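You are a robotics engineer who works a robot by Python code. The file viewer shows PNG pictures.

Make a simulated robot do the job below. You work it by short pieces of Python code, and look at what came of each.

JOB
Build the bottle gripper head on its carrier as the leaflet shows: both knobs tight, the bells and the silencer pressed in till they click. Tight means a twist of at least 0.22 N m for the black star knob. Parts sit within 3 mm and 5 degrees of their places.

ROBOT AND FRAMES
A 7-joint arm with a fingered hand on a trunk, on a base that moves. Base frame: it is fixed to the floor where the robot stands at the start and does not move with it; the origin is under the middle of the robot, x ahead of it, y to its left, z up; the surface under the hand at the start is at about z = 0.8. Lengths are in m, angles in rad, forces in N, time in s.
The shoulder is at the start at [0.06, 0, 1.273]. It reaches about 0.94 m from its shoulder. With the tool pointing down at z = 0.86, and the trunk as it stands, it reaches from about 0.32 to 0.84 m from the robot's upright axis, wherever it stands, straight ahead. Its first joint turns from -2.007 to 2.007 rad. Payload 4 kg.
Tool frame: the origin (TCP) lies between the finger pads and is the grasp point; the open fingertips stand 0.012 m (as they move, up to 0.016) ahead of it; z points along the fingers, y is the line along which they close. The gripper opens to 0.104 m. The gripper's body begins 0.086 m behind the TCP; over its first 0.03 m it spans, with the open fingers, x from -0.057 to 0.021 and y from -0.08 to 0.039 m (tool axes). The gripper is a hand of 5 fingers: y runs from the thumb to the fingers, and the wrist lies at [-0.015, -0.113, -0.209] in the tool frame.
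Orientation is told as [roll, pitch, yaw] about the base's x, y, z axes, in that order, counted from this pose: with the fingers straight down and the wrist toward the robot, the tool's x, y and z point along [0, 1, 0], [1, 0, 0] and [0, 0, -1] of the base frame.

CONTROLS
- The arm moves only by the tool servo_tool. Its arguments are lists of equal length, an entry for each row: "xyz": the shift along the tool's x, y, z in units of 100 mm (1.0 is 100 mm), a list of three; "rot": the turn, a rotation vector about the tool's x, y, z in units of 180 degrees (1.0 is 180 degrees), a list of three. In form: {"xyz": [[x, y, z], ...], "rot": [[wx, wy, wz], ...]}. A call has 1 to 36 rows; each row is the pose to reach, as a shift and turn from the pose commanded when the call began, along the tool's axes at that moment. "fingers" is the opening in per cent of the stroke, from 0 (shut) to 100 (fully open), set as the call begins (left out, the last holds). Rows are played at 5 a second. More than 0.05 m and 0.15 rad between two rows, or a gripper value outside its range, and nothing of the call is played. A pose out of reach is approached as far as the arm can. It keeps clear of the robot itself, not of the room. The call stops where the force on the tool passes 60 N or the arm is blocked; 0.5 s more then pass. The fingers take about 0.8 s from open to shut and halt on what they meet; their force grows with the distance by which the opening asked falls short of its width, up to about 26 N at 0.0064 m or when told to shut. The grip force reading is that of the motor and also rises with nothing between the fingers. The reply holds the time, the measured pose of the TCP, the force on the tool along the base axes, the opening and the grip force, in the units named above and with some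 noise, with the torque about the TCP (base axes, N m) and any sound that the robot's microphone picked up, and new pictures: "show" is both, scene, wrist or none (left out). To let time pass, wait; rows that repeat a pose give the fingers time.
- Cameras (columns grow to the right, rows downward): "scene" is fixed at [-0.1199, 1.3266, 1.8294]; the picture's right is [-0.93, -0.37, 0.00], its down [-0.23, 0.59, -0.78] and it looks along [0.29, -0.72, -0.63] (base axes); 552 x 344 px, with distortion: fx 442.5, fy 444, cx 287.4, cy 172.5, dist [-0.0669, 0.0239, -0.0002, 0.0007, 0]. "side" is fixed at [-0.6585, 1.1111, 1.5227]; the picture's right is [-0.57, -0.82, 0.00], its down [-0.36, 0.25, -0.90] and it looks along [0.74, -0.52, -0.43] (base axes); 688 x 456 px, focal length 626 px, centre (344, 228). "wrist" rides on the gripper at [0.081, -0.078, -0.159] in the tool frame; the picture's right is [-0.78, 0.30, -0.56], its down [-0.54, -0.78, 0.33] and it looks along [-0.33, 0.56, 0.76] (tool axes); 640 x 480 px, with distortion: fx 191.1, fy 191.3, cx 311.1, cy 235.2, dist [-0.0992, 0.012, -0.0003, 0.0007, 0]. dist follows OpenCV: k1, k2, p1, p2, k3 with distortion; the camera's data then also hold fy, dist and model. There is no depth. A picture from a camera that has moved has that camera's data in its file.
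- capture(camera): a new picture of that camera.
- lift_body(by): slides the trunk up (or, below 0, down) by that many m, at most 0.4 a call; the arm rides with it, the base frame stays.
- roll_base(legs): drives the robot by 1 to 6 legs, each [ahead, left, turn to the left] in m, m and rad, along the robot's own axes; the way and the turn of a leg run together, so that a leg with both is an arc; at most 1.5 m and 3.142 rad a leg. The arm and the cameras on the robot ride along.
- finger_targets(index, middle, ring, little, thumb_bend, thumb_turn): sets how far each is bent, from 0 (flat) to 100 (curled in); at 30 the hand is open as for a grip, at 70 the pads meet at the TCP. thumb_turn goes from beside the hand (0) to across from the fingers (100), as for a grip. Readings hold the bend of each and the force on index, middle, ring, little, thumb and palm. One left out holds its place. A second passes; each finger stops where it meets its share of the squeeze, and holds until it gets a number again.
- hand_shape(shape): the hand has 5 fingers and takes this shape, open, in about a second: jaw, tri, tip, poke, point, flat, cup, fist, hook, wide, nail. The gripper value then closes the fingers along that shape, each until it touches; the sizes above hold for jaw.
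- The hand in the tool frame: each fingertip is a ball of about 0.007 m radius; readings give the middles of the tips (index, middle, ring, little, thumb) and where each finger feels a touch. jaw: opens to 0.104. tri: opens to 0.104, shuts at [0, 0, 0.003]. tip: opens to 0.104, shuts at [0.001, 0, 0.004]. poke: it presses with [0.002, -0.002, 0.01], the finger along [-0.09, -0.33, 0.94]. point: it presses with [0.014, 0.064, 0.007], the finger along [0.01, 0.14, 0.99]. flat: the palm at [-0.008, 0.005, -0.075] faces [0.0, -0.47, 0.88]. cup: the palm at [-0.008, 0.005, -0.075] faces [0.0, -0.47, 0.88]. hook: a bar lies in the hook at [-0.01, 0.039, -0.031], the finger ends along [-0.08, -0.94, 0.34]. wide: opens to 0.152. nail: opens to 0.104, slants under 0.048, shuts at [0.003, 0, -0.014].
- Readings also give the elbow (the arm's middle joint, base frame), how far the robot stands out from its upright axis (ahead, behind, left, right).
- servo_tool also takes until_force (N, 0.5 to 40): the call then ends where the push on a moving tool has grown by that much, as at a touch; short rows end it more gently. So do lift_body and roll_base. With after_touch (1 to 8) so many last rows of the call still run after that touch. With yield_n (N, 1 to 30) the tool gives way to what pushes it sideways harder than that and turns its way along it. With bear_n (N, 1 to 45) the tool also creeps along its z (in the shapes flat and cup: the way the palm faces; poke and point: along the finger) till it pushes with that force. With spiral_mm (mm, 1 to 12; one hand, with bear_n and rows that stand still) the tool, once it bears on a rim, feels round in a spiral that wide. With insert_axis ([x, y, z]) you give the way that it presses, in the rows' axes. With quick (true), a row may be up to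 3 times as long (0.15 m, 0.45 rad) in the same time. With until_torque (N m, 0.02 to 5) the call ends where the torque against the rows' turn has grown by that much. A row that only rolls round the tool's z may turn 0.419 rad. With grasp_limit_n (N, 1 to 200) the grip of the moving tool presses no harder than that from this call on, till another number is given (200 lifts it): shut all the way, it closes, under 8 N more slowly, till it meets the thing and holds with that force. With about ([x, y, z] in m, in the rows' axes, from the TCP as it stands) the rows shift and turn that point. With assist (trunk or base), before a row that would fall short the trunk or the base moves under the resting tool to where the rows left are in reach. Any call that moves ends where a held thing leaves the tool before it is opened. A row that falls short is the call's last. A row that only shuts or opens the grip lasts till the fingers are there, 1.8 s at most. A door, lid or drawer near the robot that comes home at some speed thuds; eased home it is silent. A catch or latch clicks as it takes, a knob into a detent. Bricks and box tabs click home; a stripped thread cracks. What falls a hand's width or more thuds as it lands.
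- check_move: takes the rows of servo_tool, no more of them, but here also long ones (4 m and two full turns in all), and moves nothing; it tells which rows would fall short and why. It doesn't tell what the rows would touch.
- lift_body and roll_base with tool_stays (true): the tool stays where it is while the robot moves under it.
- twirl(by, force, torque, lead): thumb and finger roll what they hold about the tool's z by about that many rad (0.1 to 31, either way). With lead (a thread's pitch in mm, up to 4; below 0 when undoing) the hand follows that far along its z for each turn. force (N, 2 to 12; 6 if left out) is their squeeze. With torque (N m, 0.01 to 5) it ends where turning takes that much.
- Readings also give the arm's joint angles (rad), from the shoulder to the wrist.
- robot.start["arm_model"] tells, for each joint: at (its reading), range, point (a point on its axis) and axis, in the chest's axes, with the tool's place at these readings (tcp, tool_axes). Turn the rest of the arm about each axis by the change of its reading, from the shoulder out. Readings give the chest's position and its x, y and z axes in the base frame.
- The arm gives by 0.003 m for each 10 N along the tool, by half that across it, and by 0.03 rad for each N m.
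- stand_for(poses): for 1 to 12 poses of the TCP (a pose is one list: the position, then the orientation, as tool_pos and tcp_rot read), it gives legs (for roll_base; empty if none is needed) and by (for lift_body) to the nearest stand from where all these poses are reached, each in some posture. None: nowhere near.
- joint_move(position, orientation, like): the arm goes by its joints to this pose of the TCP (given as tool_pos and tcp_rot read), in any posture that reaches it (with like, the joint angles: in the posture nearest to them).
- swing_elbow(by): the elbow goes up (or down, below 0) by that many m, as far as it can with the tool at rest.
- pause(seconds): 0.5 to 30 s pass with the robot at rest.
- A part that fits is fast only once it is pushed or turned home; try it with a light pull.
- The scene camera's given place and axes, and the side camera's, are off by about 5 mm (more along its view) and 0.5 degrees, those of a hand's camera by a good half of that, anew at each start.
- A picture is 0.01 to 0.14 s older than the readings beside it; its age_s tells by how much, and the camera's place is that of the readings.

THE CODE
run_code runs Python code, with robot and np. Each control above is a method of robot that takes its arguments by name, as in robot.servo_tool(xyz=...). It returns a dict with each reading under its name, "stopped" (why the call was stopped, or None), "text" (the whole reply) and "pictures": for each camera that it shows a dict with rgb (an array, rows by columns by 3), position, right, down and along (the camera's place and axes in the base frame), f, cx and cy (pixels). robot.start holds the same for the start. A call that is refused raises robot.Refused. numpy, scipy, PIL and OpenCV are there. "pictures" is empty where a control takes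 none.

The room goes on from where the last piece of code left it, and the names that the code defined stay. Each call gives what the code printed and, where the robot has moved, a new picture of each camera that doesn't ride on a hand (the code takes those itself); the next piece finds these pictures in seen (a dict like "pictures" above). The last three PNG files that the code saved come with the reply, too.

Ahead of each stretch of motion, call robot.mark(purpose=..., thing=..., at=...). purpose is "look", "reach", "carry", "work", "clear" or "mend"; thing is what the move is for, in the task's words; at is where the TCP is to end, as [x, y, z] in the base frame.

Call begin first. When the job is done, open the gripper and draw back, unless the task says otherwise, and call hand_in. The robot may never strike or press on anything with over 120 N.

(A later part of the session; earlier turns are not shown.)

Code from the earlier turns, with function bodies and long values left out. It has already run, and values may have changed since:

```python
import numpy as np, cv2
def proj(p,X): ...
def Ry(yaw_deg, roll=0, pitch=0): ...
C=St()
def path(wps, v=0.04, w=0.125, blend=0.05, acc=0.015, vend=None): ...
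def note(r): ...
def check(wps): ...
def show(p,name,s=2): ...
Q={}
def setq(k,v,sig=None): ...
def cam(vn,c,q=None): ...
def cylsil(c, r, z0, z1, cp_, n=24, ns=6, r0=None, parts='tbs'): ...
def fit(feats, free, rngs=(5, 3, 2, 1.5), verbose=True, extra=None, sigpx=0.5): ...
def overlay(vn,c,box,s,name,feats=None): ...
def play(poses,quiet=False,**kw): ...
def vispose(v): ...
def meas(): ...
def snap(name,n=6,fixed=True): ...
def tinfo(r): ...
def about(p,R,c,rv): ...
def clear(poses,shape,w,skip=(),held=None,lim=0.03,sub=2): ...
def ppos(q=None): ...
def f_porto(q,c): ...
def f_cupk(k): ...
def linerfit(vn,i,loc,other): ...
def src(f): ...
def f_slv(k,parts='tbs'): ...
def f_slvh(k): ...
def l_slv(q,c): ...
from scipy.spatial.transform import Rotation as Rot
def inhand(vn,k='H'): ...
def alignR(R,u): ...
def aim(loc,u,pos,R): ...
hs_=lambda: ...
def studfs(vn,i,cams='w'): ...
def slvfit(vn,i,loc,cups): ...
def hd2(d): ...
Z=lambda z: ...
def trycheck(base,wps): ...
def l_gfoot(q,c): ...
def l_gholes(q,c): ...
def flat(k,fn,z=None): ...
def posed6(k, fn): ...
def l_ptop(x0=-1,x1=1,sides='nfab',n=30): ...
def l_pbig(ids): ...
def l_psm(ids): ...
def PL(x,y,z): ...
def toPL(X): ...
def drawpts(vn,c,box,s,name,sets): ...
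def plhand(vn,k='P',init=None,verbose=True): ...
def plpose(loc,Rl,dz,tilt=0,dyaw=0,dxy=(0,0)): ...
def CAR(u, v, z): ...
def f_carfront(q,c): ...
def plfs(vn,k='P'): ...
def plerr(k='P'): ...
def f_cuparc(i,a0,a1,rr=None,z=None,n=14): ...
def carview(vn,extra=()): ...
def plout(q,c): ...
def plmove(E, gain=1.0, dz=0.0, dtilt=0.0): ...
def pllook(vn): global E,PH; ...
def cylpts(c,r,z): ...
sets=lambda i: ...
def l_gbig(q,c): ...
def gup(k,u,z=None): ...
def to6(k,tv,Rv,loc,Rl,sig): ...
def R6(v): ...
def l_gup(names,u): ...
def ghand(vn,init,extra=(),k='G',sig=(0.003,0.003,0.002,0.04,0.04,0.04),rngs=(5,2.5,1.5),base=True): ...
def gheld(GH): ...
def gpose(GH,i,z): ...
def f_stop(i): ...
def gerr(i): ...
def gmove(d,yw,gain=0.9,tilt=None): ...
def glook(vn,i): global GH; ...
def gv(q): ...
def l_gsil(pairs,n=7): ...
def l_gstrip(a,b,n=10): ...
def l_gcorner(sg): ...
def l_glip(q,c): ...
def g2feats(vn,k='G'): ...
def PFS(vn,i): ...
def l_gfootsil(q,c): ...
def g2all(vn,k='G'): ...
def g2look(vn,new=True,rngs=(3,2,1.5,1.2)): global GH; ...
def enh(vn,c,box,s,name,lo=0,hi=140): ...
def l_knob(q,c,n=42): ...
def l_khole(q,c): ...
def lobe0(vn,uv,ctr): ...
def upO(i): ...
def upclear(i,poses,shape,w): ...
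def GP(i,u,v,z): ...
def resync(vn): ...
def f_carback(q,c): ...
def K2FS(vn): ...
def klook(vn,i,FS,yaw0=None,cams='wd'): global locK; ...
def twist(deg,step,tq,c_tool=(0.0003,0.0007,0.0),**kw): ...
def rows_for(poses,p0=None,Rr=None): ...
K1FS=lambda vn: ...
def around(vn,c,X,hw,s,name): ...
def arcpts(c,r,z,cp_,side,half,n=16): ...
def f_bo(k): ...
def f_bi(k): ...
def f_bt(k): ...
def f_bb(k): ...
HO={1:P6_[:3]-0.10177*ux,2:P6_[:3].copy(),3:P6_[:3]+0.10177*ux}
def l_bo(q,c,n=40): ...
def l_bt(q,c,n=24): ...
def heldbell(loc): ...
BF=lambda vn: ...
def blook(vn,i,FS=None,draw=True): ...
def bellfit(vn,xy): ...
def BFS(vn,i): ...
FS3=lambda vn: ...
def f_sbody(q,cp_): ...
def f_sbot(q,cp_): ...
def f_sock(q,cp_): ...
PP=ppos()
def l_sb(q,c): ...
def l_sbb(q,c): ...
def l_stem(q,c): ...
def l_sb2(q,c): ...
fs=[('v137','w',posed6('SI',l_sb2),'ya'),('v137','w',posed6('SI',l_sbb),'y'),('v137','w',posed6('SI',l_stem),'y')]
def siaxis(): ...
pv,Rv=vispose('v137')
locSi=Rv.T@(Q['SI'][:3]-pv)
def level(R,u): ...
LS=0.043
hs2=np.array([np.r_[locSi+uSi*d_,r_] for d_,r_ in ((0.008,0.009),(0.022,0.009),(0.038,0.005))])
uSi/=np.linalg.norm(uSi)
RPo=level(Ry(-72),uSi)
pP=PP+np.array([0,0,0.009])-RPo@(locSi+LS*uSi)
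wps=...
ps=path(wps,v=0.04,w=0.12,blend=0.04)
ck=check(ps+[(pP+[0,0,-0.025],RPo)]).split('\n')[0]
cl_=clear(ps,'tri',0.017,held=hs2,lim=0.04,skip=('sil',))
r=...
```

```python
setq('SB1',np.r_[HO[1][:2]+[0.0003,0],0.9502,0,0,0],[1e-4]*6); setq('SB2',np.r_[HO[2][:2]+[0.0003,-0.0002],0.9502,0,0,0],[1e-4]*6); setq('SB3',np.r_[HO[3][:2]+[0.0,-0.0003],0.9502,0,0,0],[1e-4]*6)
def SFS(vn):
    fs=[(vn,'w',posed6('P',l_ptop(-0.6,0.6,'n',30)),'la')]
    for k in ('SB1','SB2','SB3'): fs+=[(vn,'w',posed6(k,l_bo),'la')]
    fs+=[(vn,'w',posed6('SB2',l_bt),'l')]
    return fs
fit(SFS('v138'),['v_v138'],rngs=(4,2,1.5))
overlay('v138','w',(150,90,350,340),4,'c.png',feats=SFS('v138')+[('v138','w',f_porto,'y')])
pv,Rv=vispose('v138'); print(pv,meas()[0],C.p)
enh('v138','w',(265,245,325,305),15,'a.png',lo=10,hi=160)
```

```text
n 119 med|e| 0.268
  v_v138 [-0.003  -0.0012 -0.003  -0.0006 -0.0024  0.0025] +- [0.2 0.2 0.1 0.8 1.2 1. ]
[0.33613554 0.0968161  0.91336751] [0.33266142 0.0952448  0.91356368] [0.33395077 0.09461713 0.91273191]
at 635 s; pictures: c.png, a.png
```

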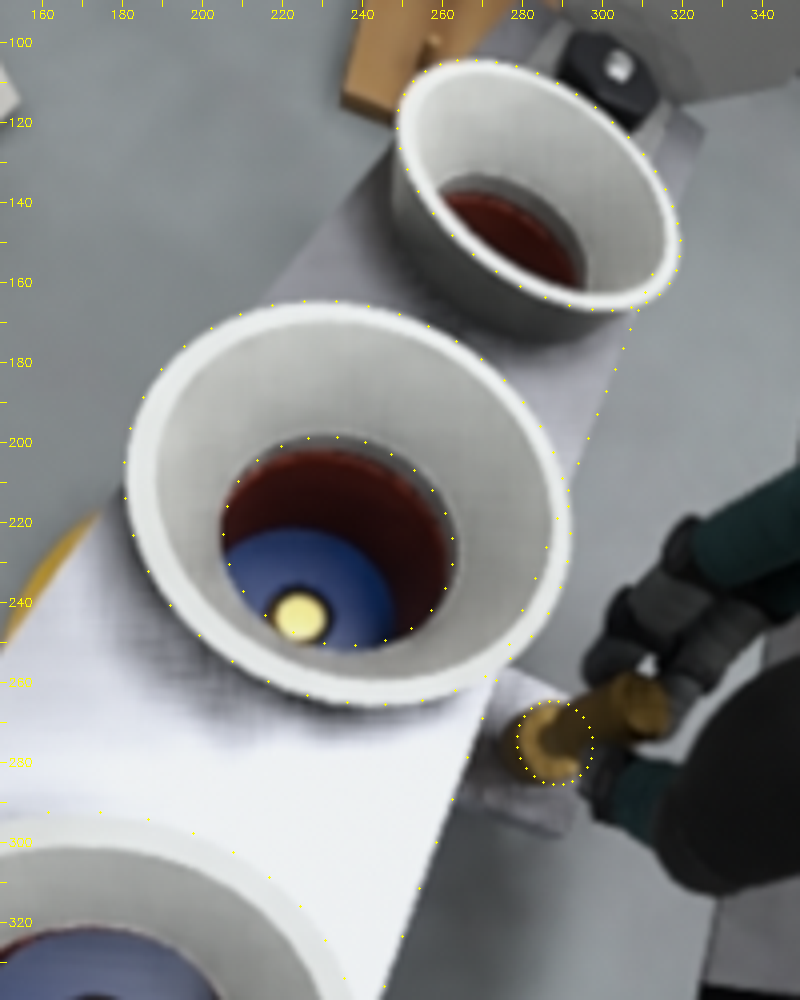

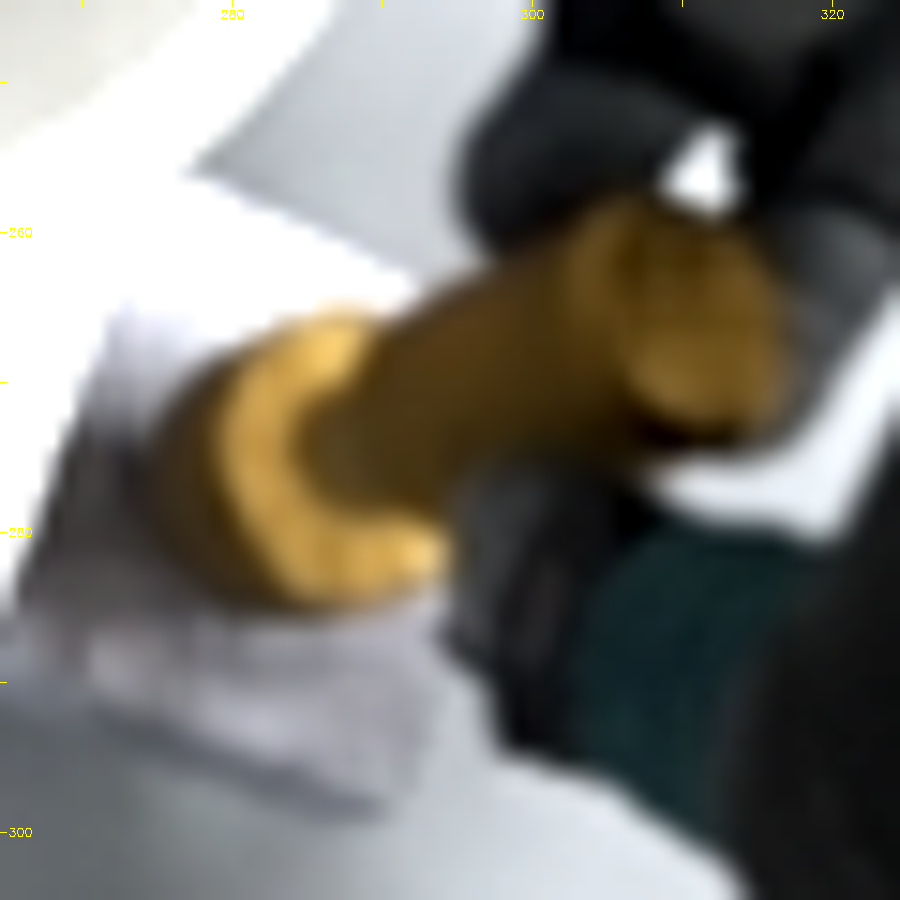

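```python
def l_stemS(q,c): return cylsil(np.zeros(2),q['stm'][0],-q['stm'][1],-0.032,c,parts='bs',n=12,ns=4)
def l_bodyS(q,c): return cylsil(np.zeros(2),0.0086,-0.029,-0.001,c,parts='tbs',n=16,ns=6)
def f_portsil(q,cp_): return cylsil(ppos()[:2],0.0125,0.855,0.868,cp_,parts='tbs',n=14,ns=4)
setq('SI',np.r_[pv+Rv@locSi,0,0,0],(0.002,0.002,0.001,0.1,0.1,1e-5))
for c_,nm_,hw in (('d','a.png',20),('s','b.png',20)):
    u,v=np.array(proj(cam('v138',c_),np.array([PP+[0,0,0.02]]))).ravel()[:2]
    overlay('v138',c_,(int(u-hw),int(v-hw),int(u+hw),int(v+hw)),22,nm_,feats=[('v138',c_,f_portsil,'y'),('v138',c_,posed6('SI',l_stemS),'y'),('v138',c_,posed6('SI',l_bodyS),'y')])
overlay('v138','w',(265,245,325,305),15,'c.png',feats=[('v138','w',f_porto,'y'),('v138','w',posed6('SI',l_stemS),'y'),('v138','w',posed6('SI',l_bodyS),'y')])
print((Q['SI'][:3]-PP)*1000)
```

```text
[ 2.17711561  2.1605355  52.62428726]
at 635 s; pictures: a.png, b.png, c.png
```

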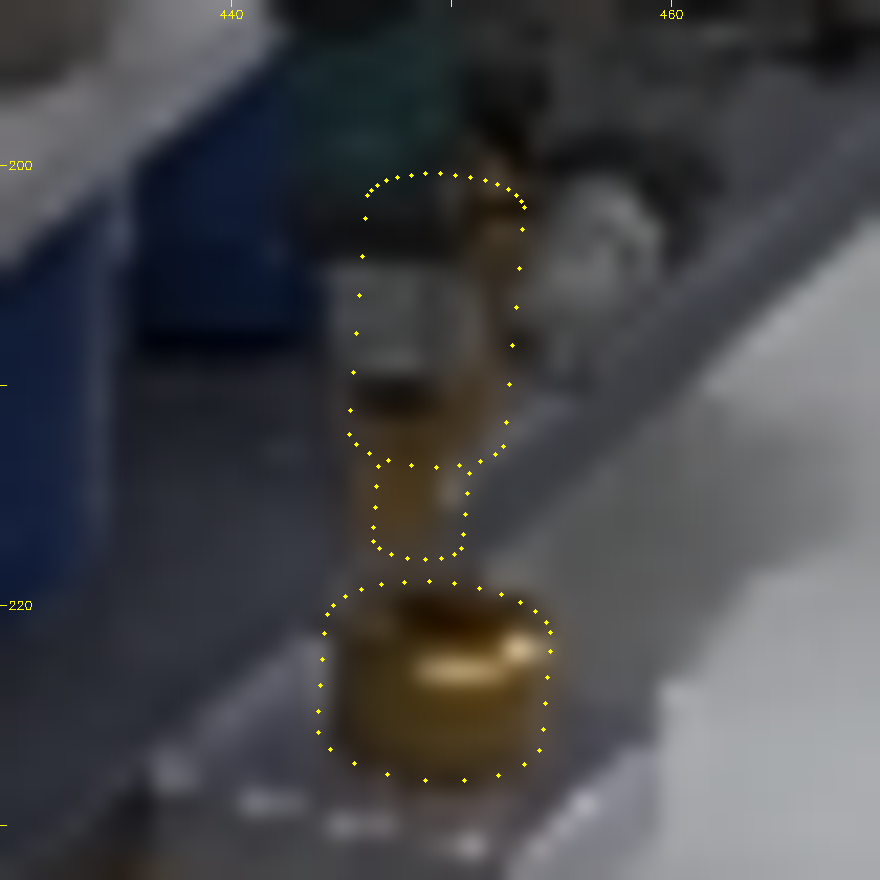

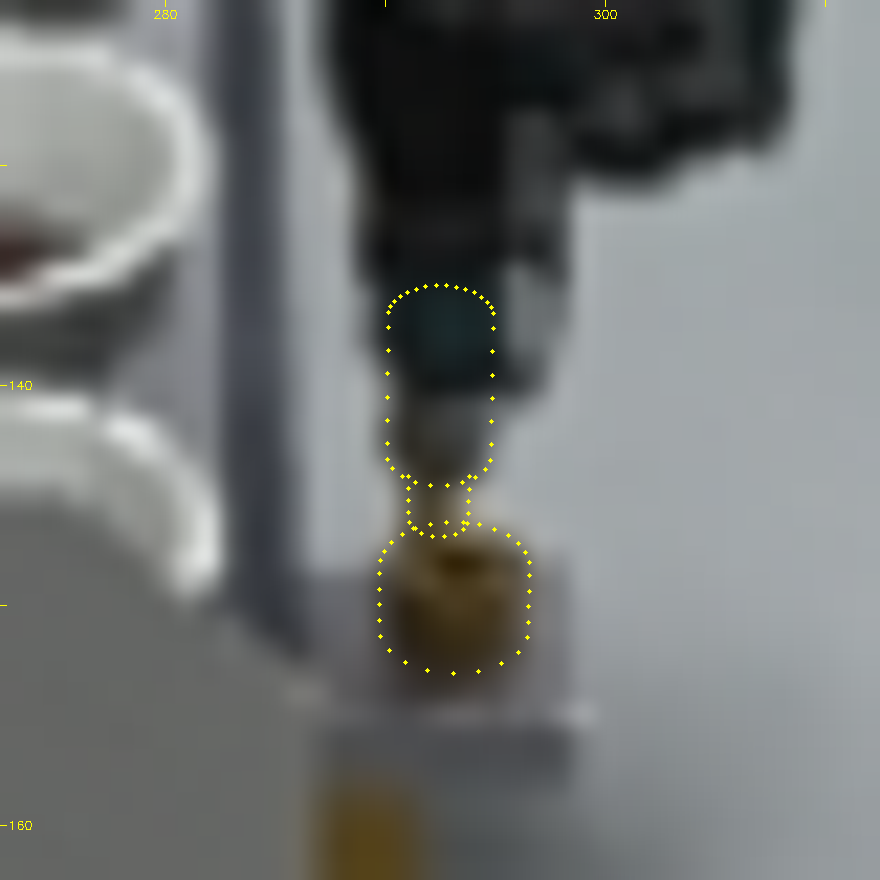

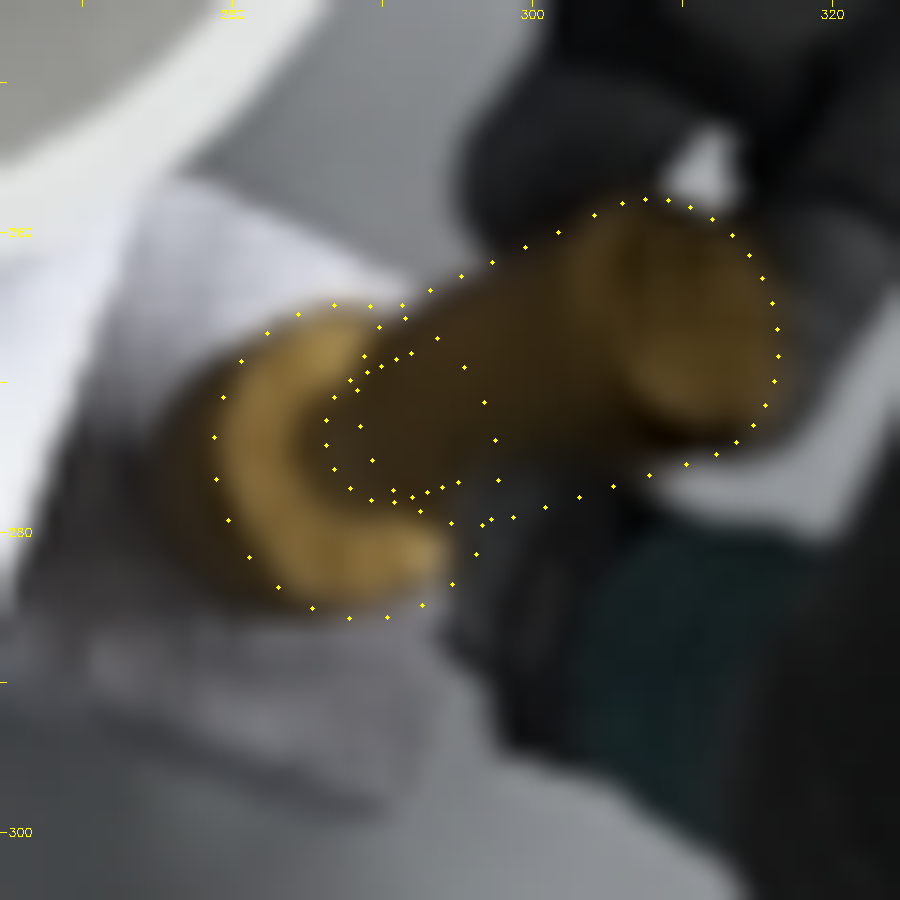

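```python
def shifted(f,k): 
    def g(q,cp_):
        X,N=f(q,cp_); return X+q[k],N
    return g
def l_bodyW(q,c): return cylsil(np.zeros(2),0.0086,-0.028,-0.0008,c,parts='ts',n=16,ns=8)
def sifit(vn,u0=None,draw=True,stemw=True):
    pv,Rv=vispose(vn)
    for c_ in 'ds': setq('sh'+c_,[0,0,0],[0.002]*3)
    fit([(vn,c_,shifted(f_portsil,'sh'+c_),'y') for c_ in 'ds'],['shd','shs'],rngs=(1.5,1.2),verbose=False)
    w=Rv@(uSi if u0 is None else u0)
    setq('SI',np.r_[pv+Rv@locSi,w[1],-w[0],0],(0.0012,0.0012,0.0008,0.06,0.06,1e-5))
    fs={c_:[(vn,c_,shifted(posed6('SI',l_stemS),'sh'+c_),'y'),(vn,c_,shifted(posed6('SI',l_bodyS),'sh'+c_),'y')] for c_ in 'ds'}
    fs['s']=fs['s'][:1]
    fs['w']=[(vn,'w',posed6('SI',l_bodyW),'ya')]
    fit(fs['d']+fs['s']+fs['w'],['SI'],rngs=(2,1.3,1.0))
    tipp=Q['SI'][:3]+siaxis()*Q['stm'][1]
    print('shift',np.round(Q['shd']*1000,1),np.round(Q['shs']*1000,1),'top-port',np.round((Q['SI'][:3]-PP)*1000,1),'tip-port',np.round((tipp-PP)*1000,1),'axis',np.round(siaxis(),3),'in tool',np.round(Rv.T@(Q['SI'][:3]-pv)*1000,1),np.round(Rv.T@siaxis(),3))
    if draw:
        for c_,nm_,hw in (('d','a.png',20),('s','b.png',20)):
            u,v=np.array(proj(cam(vn,c_),np.array([PP+[0,0,0.02]]))).ravel()[:2]
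            overlay(vn,c_,(int(u-hw),int(v-hw),int(u+hw),int(v+hw)),22,nm_,feats=[(vn,c_,shifted(f_portsil,'sh'+c_),'y')]+fs[c_])
        overlay(vn,'w',(265,245,325,305),15,'c.png',feats=[(vn,'w',f_porto,'y'),(vn,'w',posed6('SI',l_stemS),'y'),(vn,'w',posed6('SI',l_bodyS),'y')])
    return tipp-PP
w0=np.array([0.025,0.06,-1]); w0/=np.linalg.norm(w0)
e=sifit('v138',Rv.T@w0)
```

```text
n 61 med|e| 0.249
  SI [3.374e-01 9.400e-02 9.211e-01 8.470e-02 5.000e-04 0.000e+00] +- [ 0.3  0.5  0.5 22.3 15.5  0. ]
shift [-0.1  0.4 -1.2] [1.  0.1 0.1] top-port [ 1.9  1.8 53.1] tip-port [ 1.9  5.3 11.3] axis [-0.001  0.085 -0.996] in tool [ 0.5  2.9 -7.7] [ 0.002 -0.061  0.998]
at 635 s; pictures: a.png, b.png, c.png
```

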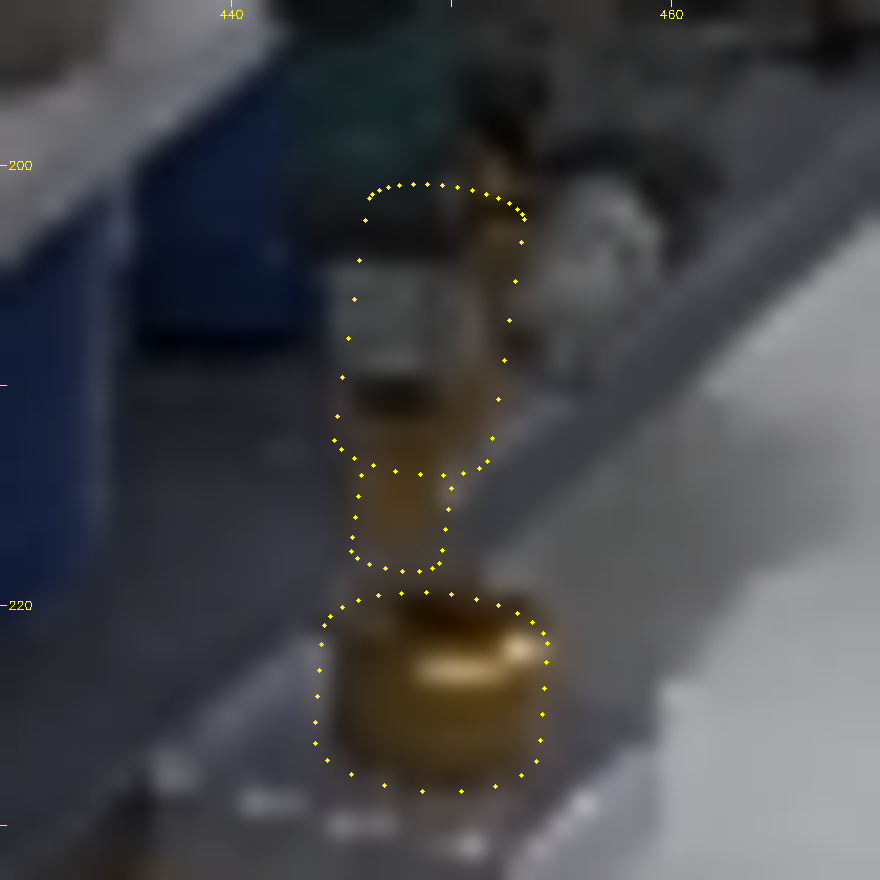

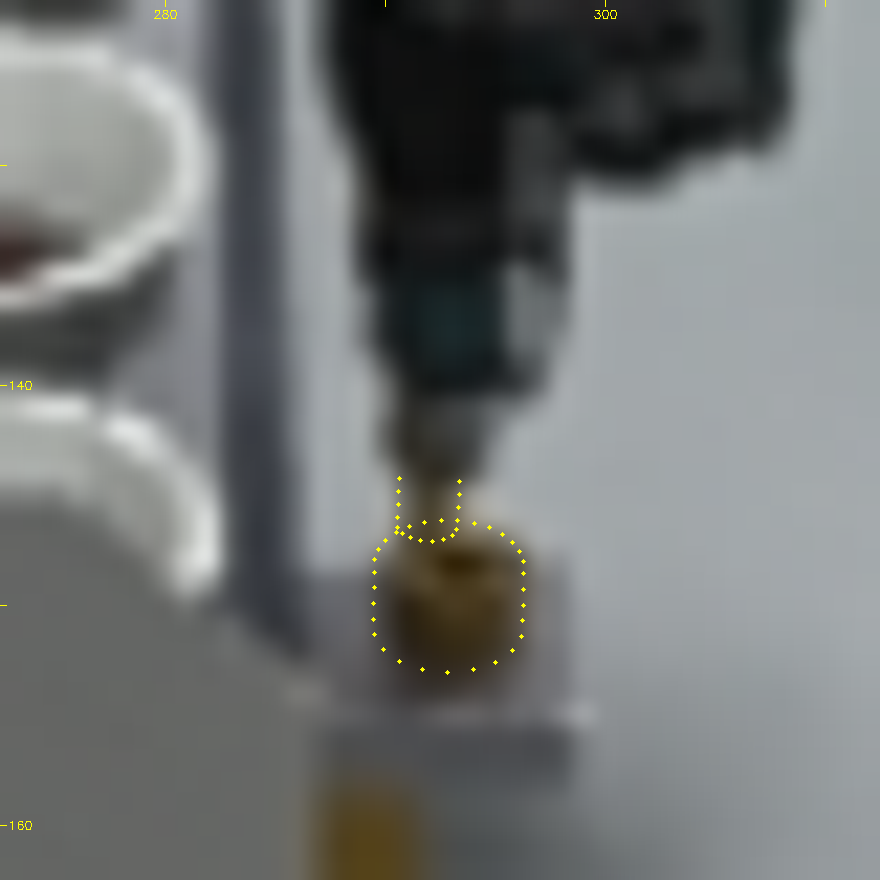

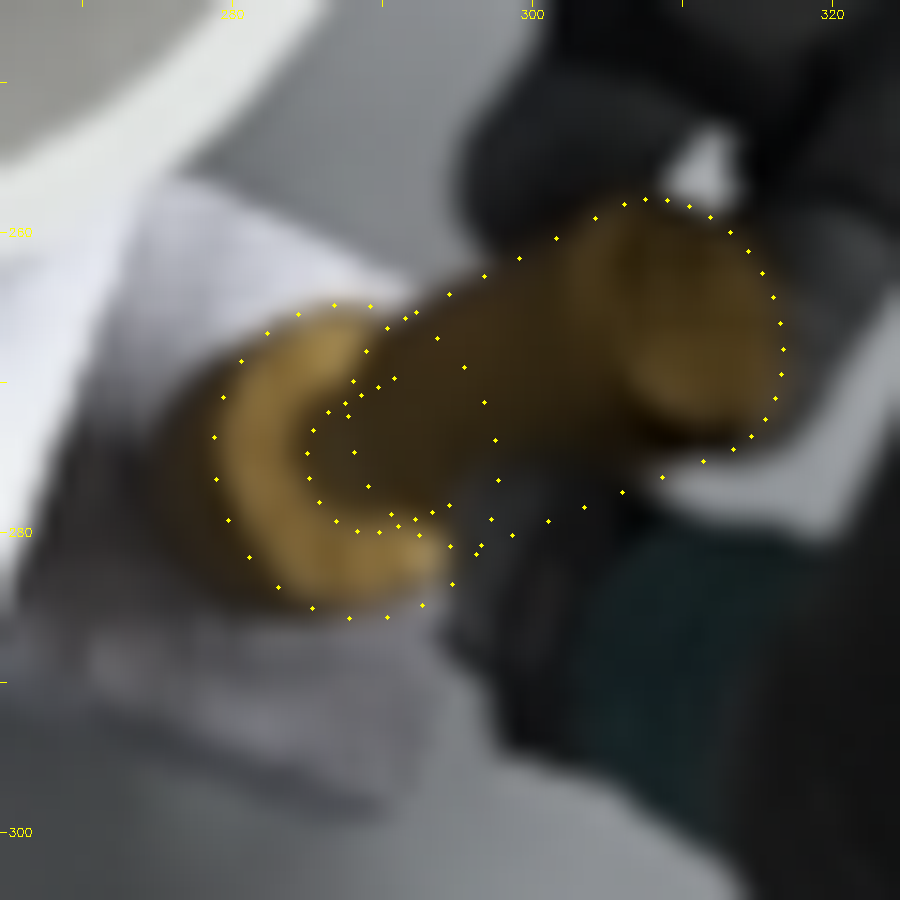

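```python
pv,Rv=vispose('v138')
w=np.array([0.025,0.070,-1.0]); w/=np.linalg.norm(w)
locSi=Rv.T@(Q['SI'][:3]-pv); uSi=Rv.T@w
ax=np.cross(w,[0,0,-1.0]); rv=ax/np.linalg.norm(ax)*np.arcsin(np.linalg.norm(ax))
c_=C.p+(Q['SI'][:3]-pv)
sh=np.array([-0.0018,-0.0014,-0.0055])
ps=[]
for f_ in (0.35,0.7,1.0):
    p_,R_=about(C.p,C.R,c_,rv*f_); ps.append((p_+sh*f_,R_))
print(check(ps+[(ps[-1][0]+[0,0,-0.02],ps[-1][1])]).split('\n')[0], clear(ps+[(ps[-1][0]+[0,0,-0.018],ps[-1][1])],'tri',0.04,lim=0.03,skip=('port',)))
r=play(ps); tinfo(r)
snap('v139')
fit(SFS('v139'),['v_v139'],rngs=(4,2,1.5),verbose=False)
e=sifit('v139')
```

```text
every row is in reach [('plate', 26, 'index', 3)]
t 636.1 pos [0.3336, 0.095, 0.908] cam [0.3328, 0.0935, 0.9069] rot [-0.025, -0.041, -1.261] F [0.0, -0.1, 0.0] T [0.0, 0.03, 0.02] w 0.0078 gf 13.1 [10.6, 8.3, 0.1, 0.2, 14.9, 0.0]  
    ['touch: [[0.0071, 0.0081, 0.0048], [-0.0048, 0.0033, 0.0057], -, -, [0.0, -0.0072, 0.0032]]']
  tip 0 [0.0088, 0.012, 0.0038] touch-centre [-1.7 -3.9  1. ] 10.6
  tip 1 [-0.0091, 0.0067, 0.0033] touch-centre [ 4.3 -3.4  2.4] 8.3
  tip 4 [-0.0012, -0.0131, 0.0035] touch-centre [ 1.2  5.9 -0.3] 14.9
n 60 med|e| 0.278
  SI [ 3.369e-01  9.510e-02  9.145e-01 -4.710e-02  3.000e-04  0.000e+00] +- [ 0.3  0.5  0.4 21.2 17.7  0. ]
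shift [0.4 0.  0.2] [ 0.7  0.6 -0.7] top-port [ 1.4  2.9 46.6] tip-port [1.4 0.9 4.7] axis [-0.    -0.047 -0.999] in tool [ 0.1  1.9 -7. ] [0.01  0.004 1.   ]
at 636 s; pictures: scene, side, a.png, b.png, c.png
```

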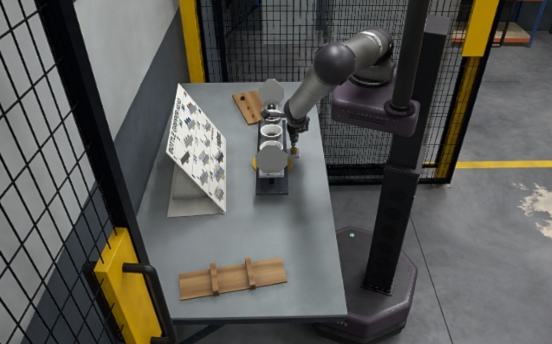

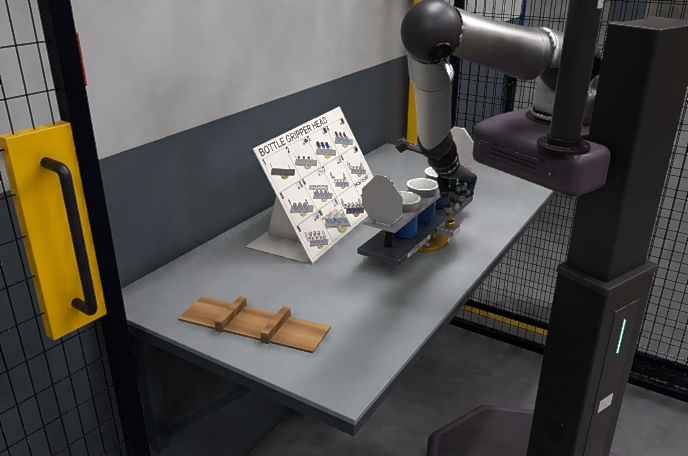

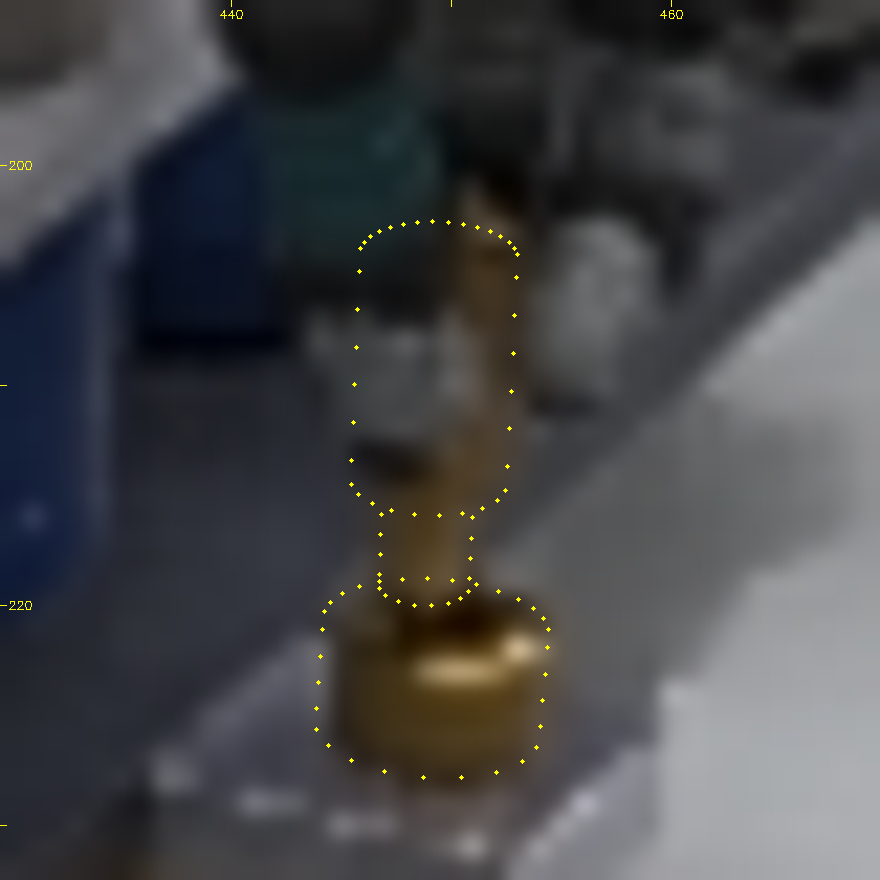

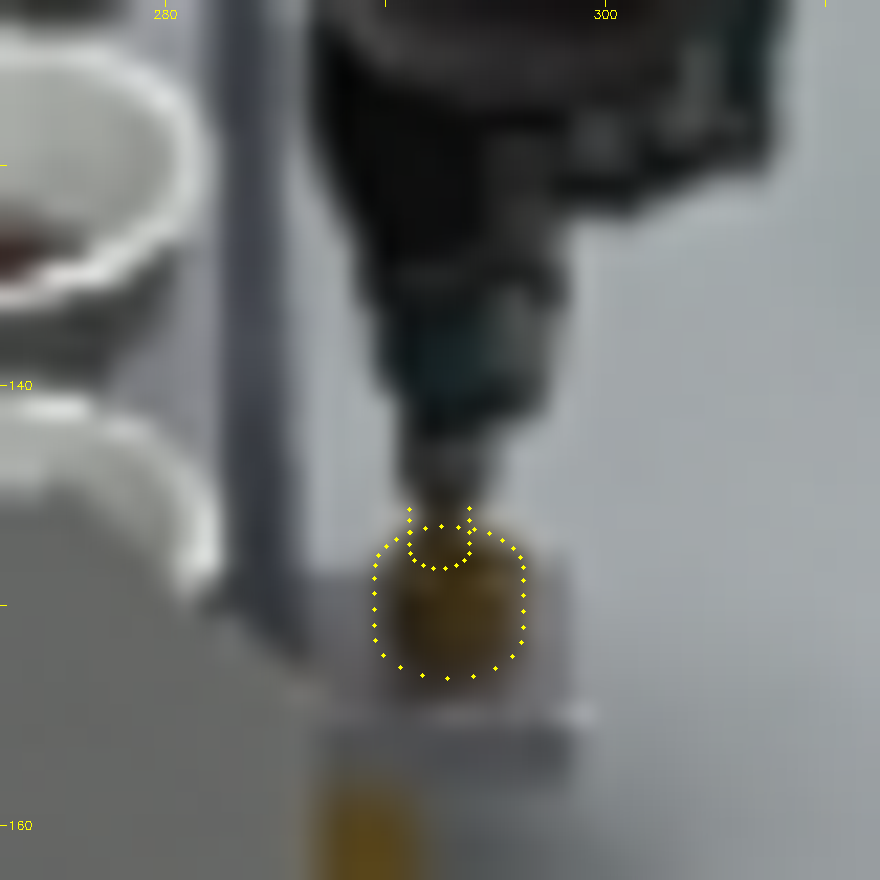

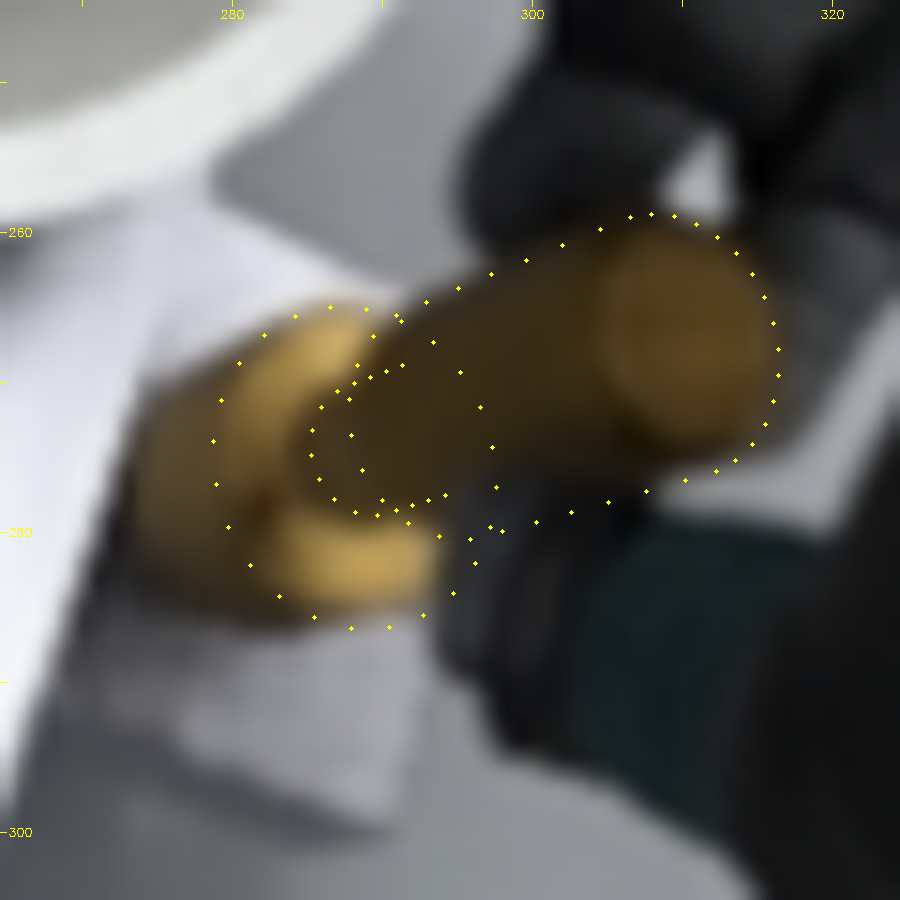

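```python
pv,Rv=vispose('v139'); locSi=Rv.T@(Q['SI'][:3]-pv); uSi=Rv.T@siaxis()
robot.mark(purpose='work',thing='brass silencer, press into the port',at=[float(C.p[0]),float(C.p[1]),0.891])
xy=C.p[:2]+np.array([-0.0011,-0.0006]); z0=C.p[2]
zs=[z0-0.0007,z0-0.0018]+list(np.arange(z0-0.0032,z0-0.024,-0.0015))
r=play([(np.r_[xy,z],C.R.copy()) for z in zs],until_force=6)
tinfo(r); print('went down',z0-C.p[2])
snap('v140')
fit(SFS('v140'),['v_v140'],rngs=(4,2,1.5),verbose=False)
e=sifit('v140')
```

```text
t 638.0 pos [0.3311, 0.0939, 0.9035] cam [0.3303, 0.0943, 0.9022] rot [-0.025, -0.041, -1.261] F [-0.1, 1.3, 1.2] T [0.01, -0.01, -0.02] w 0.0092 gf 18.2 [11.1, 6.5, 0.1, 0.0, 16.1, 0.1] STOP: stopped in row 7: the force on the tool changed by as much as was asked; the commanded pose now lies on the row's line, as far along as the tool got
    ['touch: [[0.0065, 0.0084, 0.0025], [-0.005, 0.0039, 0.0028], -, -, [0.0009, -0.0093, 0.003]]']
  tip 0 [0.0091, 0.0117, 0.003] touch-centre [-2.6 -3.3 -0.5] 11.1
  tip 1 [-0.0091, 0.0067, 0.0033] touch-centre [ 4.1 -2.8 -0.5] 6.5
  tip 4 [-0.0005, -0.0134, 0.003] touch-centre [1.4 4.1 0. ] 16.1
went down 0.004024999999999945
n 60 med|e| 0.311
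  SI [ 0.3351  0.0936  0.9106 -0.0217 -0.0184 -0.    ] +- [ 0.3  0.4  0.4 23.2 18.2  0. ]
shift [ 0.4 -0.1  0.2] [ 0.4  0.6 -0.9] top-port [-0.3  1.4 42.6] tip-port [0.4 0.4 0.7] axis [ 0.018 -0.022 -1.   ] in tool [ 0.4  2.5 -7.6] [ 0.033 -0.014  0.999]
at 638 s; pictures: scene, side, a.png, b.png, c.png
```

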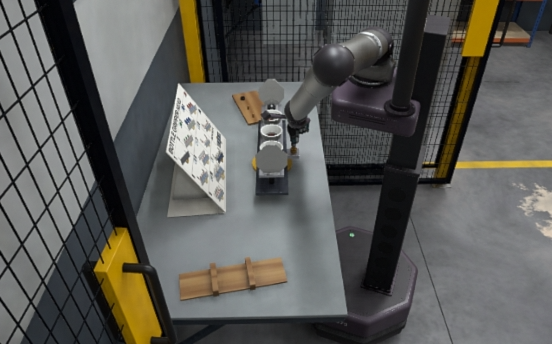

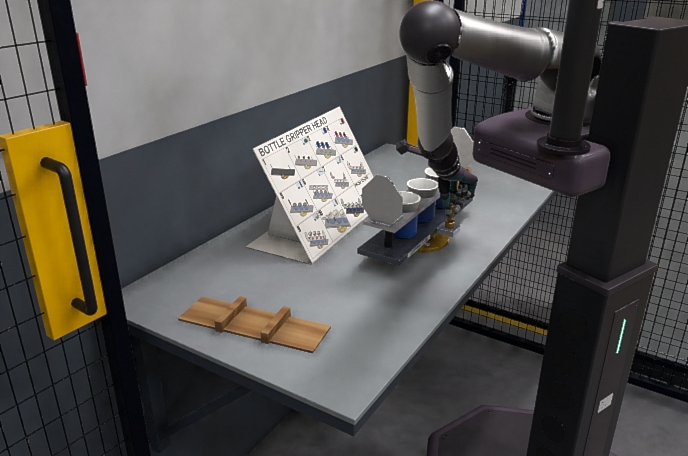

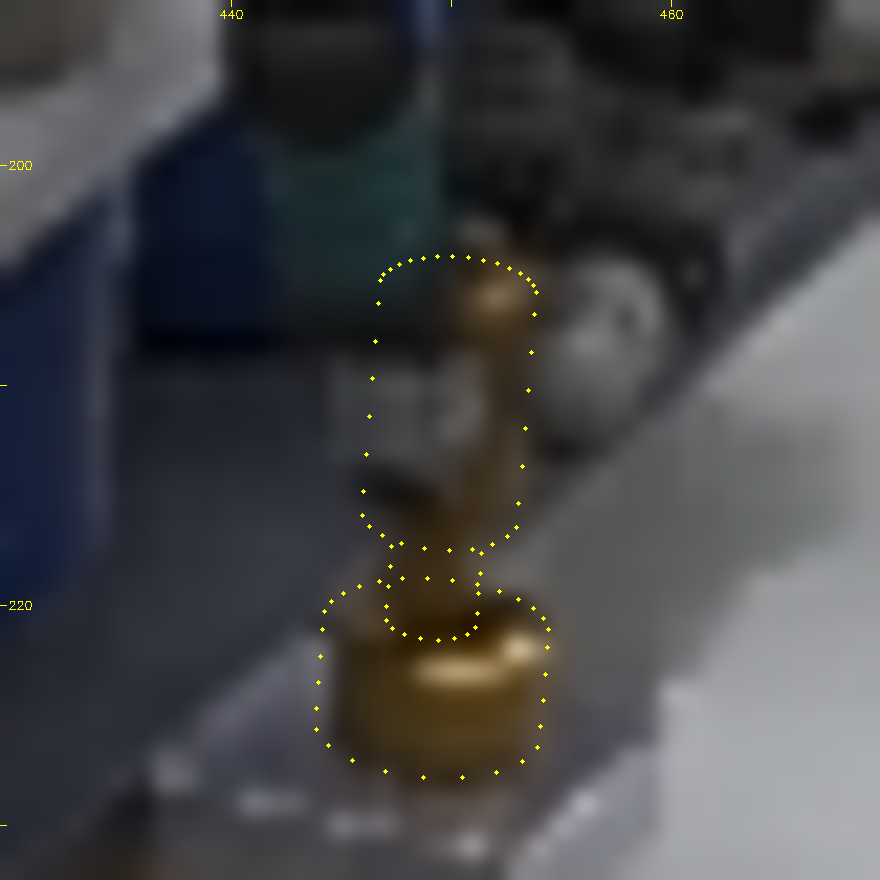

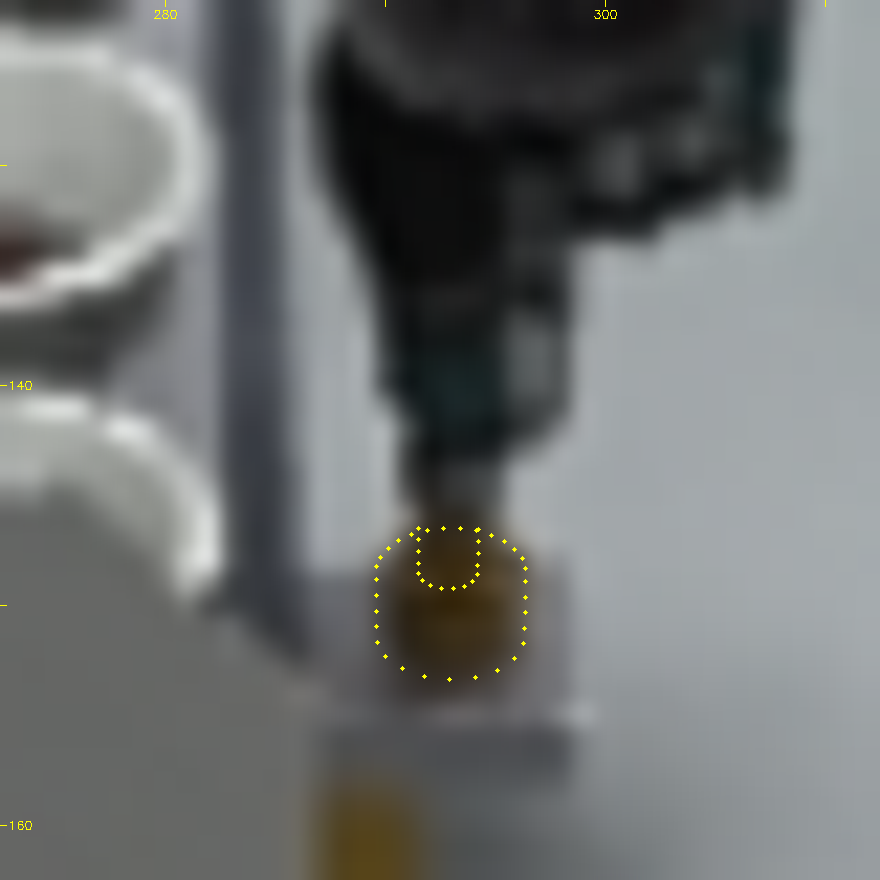

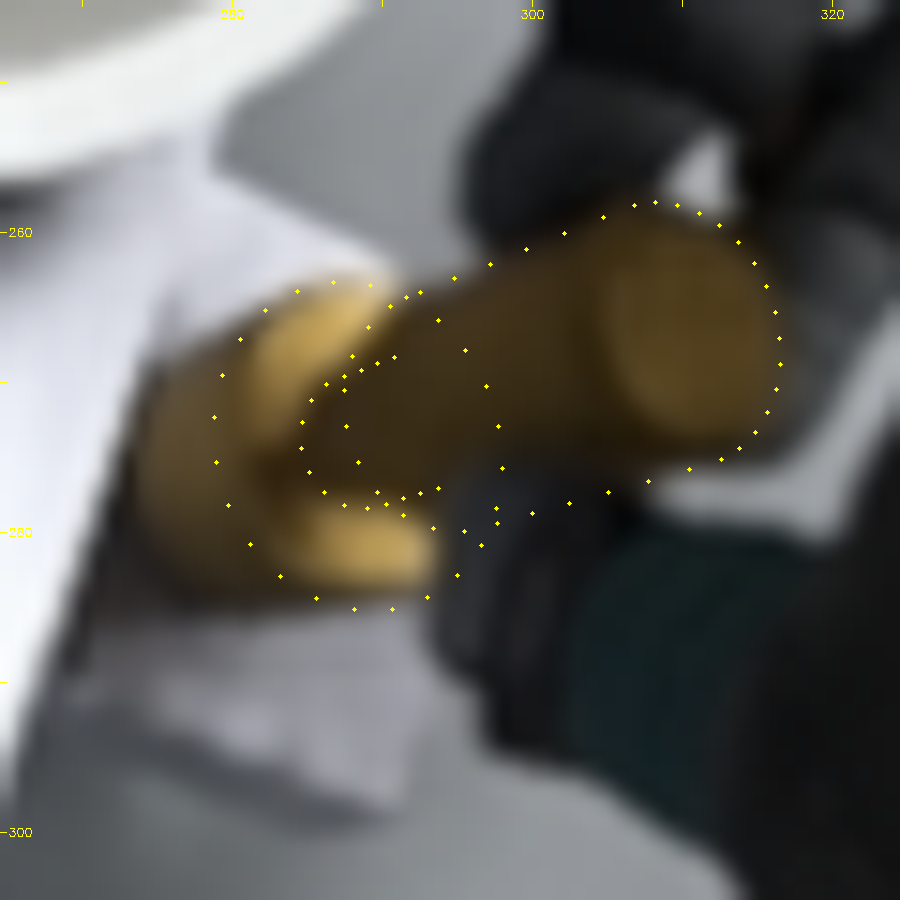

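```python
axd=(C.R.T@np.array([0,0,-1.0])).tolist()
r=robot.servo_tool(xyz=[[0,0,0]]*2,rot=[[0,0,0]]*2,bear_n=6,spiral_mm=3,insert_axis=axd)
note(r); print(r['text']); tinfo(r)
snap('v141')
fit(SFS('v141'),['v_v141'],rngs=(4,2,1.5),verbose=False)
e=sifit('v141')
```

```text
t: 646.1
tool_pos: [0.3319, 0.0931, 0.8885]
tcp_rot: [-0.034, -0.074, -1.26]
force: [-0.3, -0.4, 2.0]
mean force: [0.23, -0.17, 3.02]
wrist_torque: [0.01, 0.03, -0.04]
gripper_width: 0.0087
finger_force: 18.5
shape: tri
bend: [66.0, 70.0, 100.0, 100.0, 66.0, 100.0]
finger forces: [12.7, 12.4, 0.1, 0.0, 15.4, 0.0]
fingertips: [[0.009, 0.0133, 0.0041], [-0.007, 0.0071, 0.0029], [-0.0253, -0.0047, -0.0647], [-0.0372, -0.0049, -0.0714], [-0.0005, -0.0134, 0.003]]
touch: [[0.0073, 0.0089, 0.0048], [-0.0036, 0.0044, 0.0064], -, -, [0.001, -0.0081, 0.0026]]
joint angles: [-1.492, 1.401, -0.663, 2.201, 0.78, 0.316, 1.576]
elbow: [0.1205, 0.3864, 1.3425]
joints allow a turn about the tool's z of: [4.363, 0.0]
the tool went since the first touch: [-0.0008, -0.0021, -0.0148]
trunk travel left (down, up): [-0.865, 0.125]
robot x, y, heading: [0.0375, 0.0419, 0.01]
stands out: [0.329, 0.276, 0.422, 0.276]
chest position: [0.0371, 0.0462, 1.2858]
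chest axes: [[1.0, 0.0067, -0.0003], [-0.0067, 1.0, -0.0018], [0.0003, 0.0018, 1.0]]
heard: snap
stopped in row 2: it sank and bears again, or is held from two sides; the commanded pose is now the measured one
  tip 0 [0.009, 0.0133, 0.0041] touch-centre [-1.7 -4.4  0.7] 12.7
  tip 1 [-0.007, 0.0071, 0.0029] touch-centre [ 3.4 -2.7  3.5] 12.4
  tip 4 [-0.0005, -0.0134, 0.003] touch-centre [ 1.5  5.3 -0.4] 15.4
n 66 med|e| 0.298
  SI [ 0.336   0.091   0.8949 -0.149   0.0804 -0.    ] +- [ 0.3  0.4  0.4 23.3 18.7  0. ]
shift [ 0.4 -0.3  0.6] [-1.1 -0.4 -0.3] top-port [ 0.6 -1.3 27. ] tip-port [ -2.8  -7.5 -14.4] axis [-0.08  -0.148 -0.986] in tool [ 1.5  3.5 -6.4] [-0.087  0.046  0.995]
at 646 s; pictures: scene, side, a.png, b.png, c.png
```

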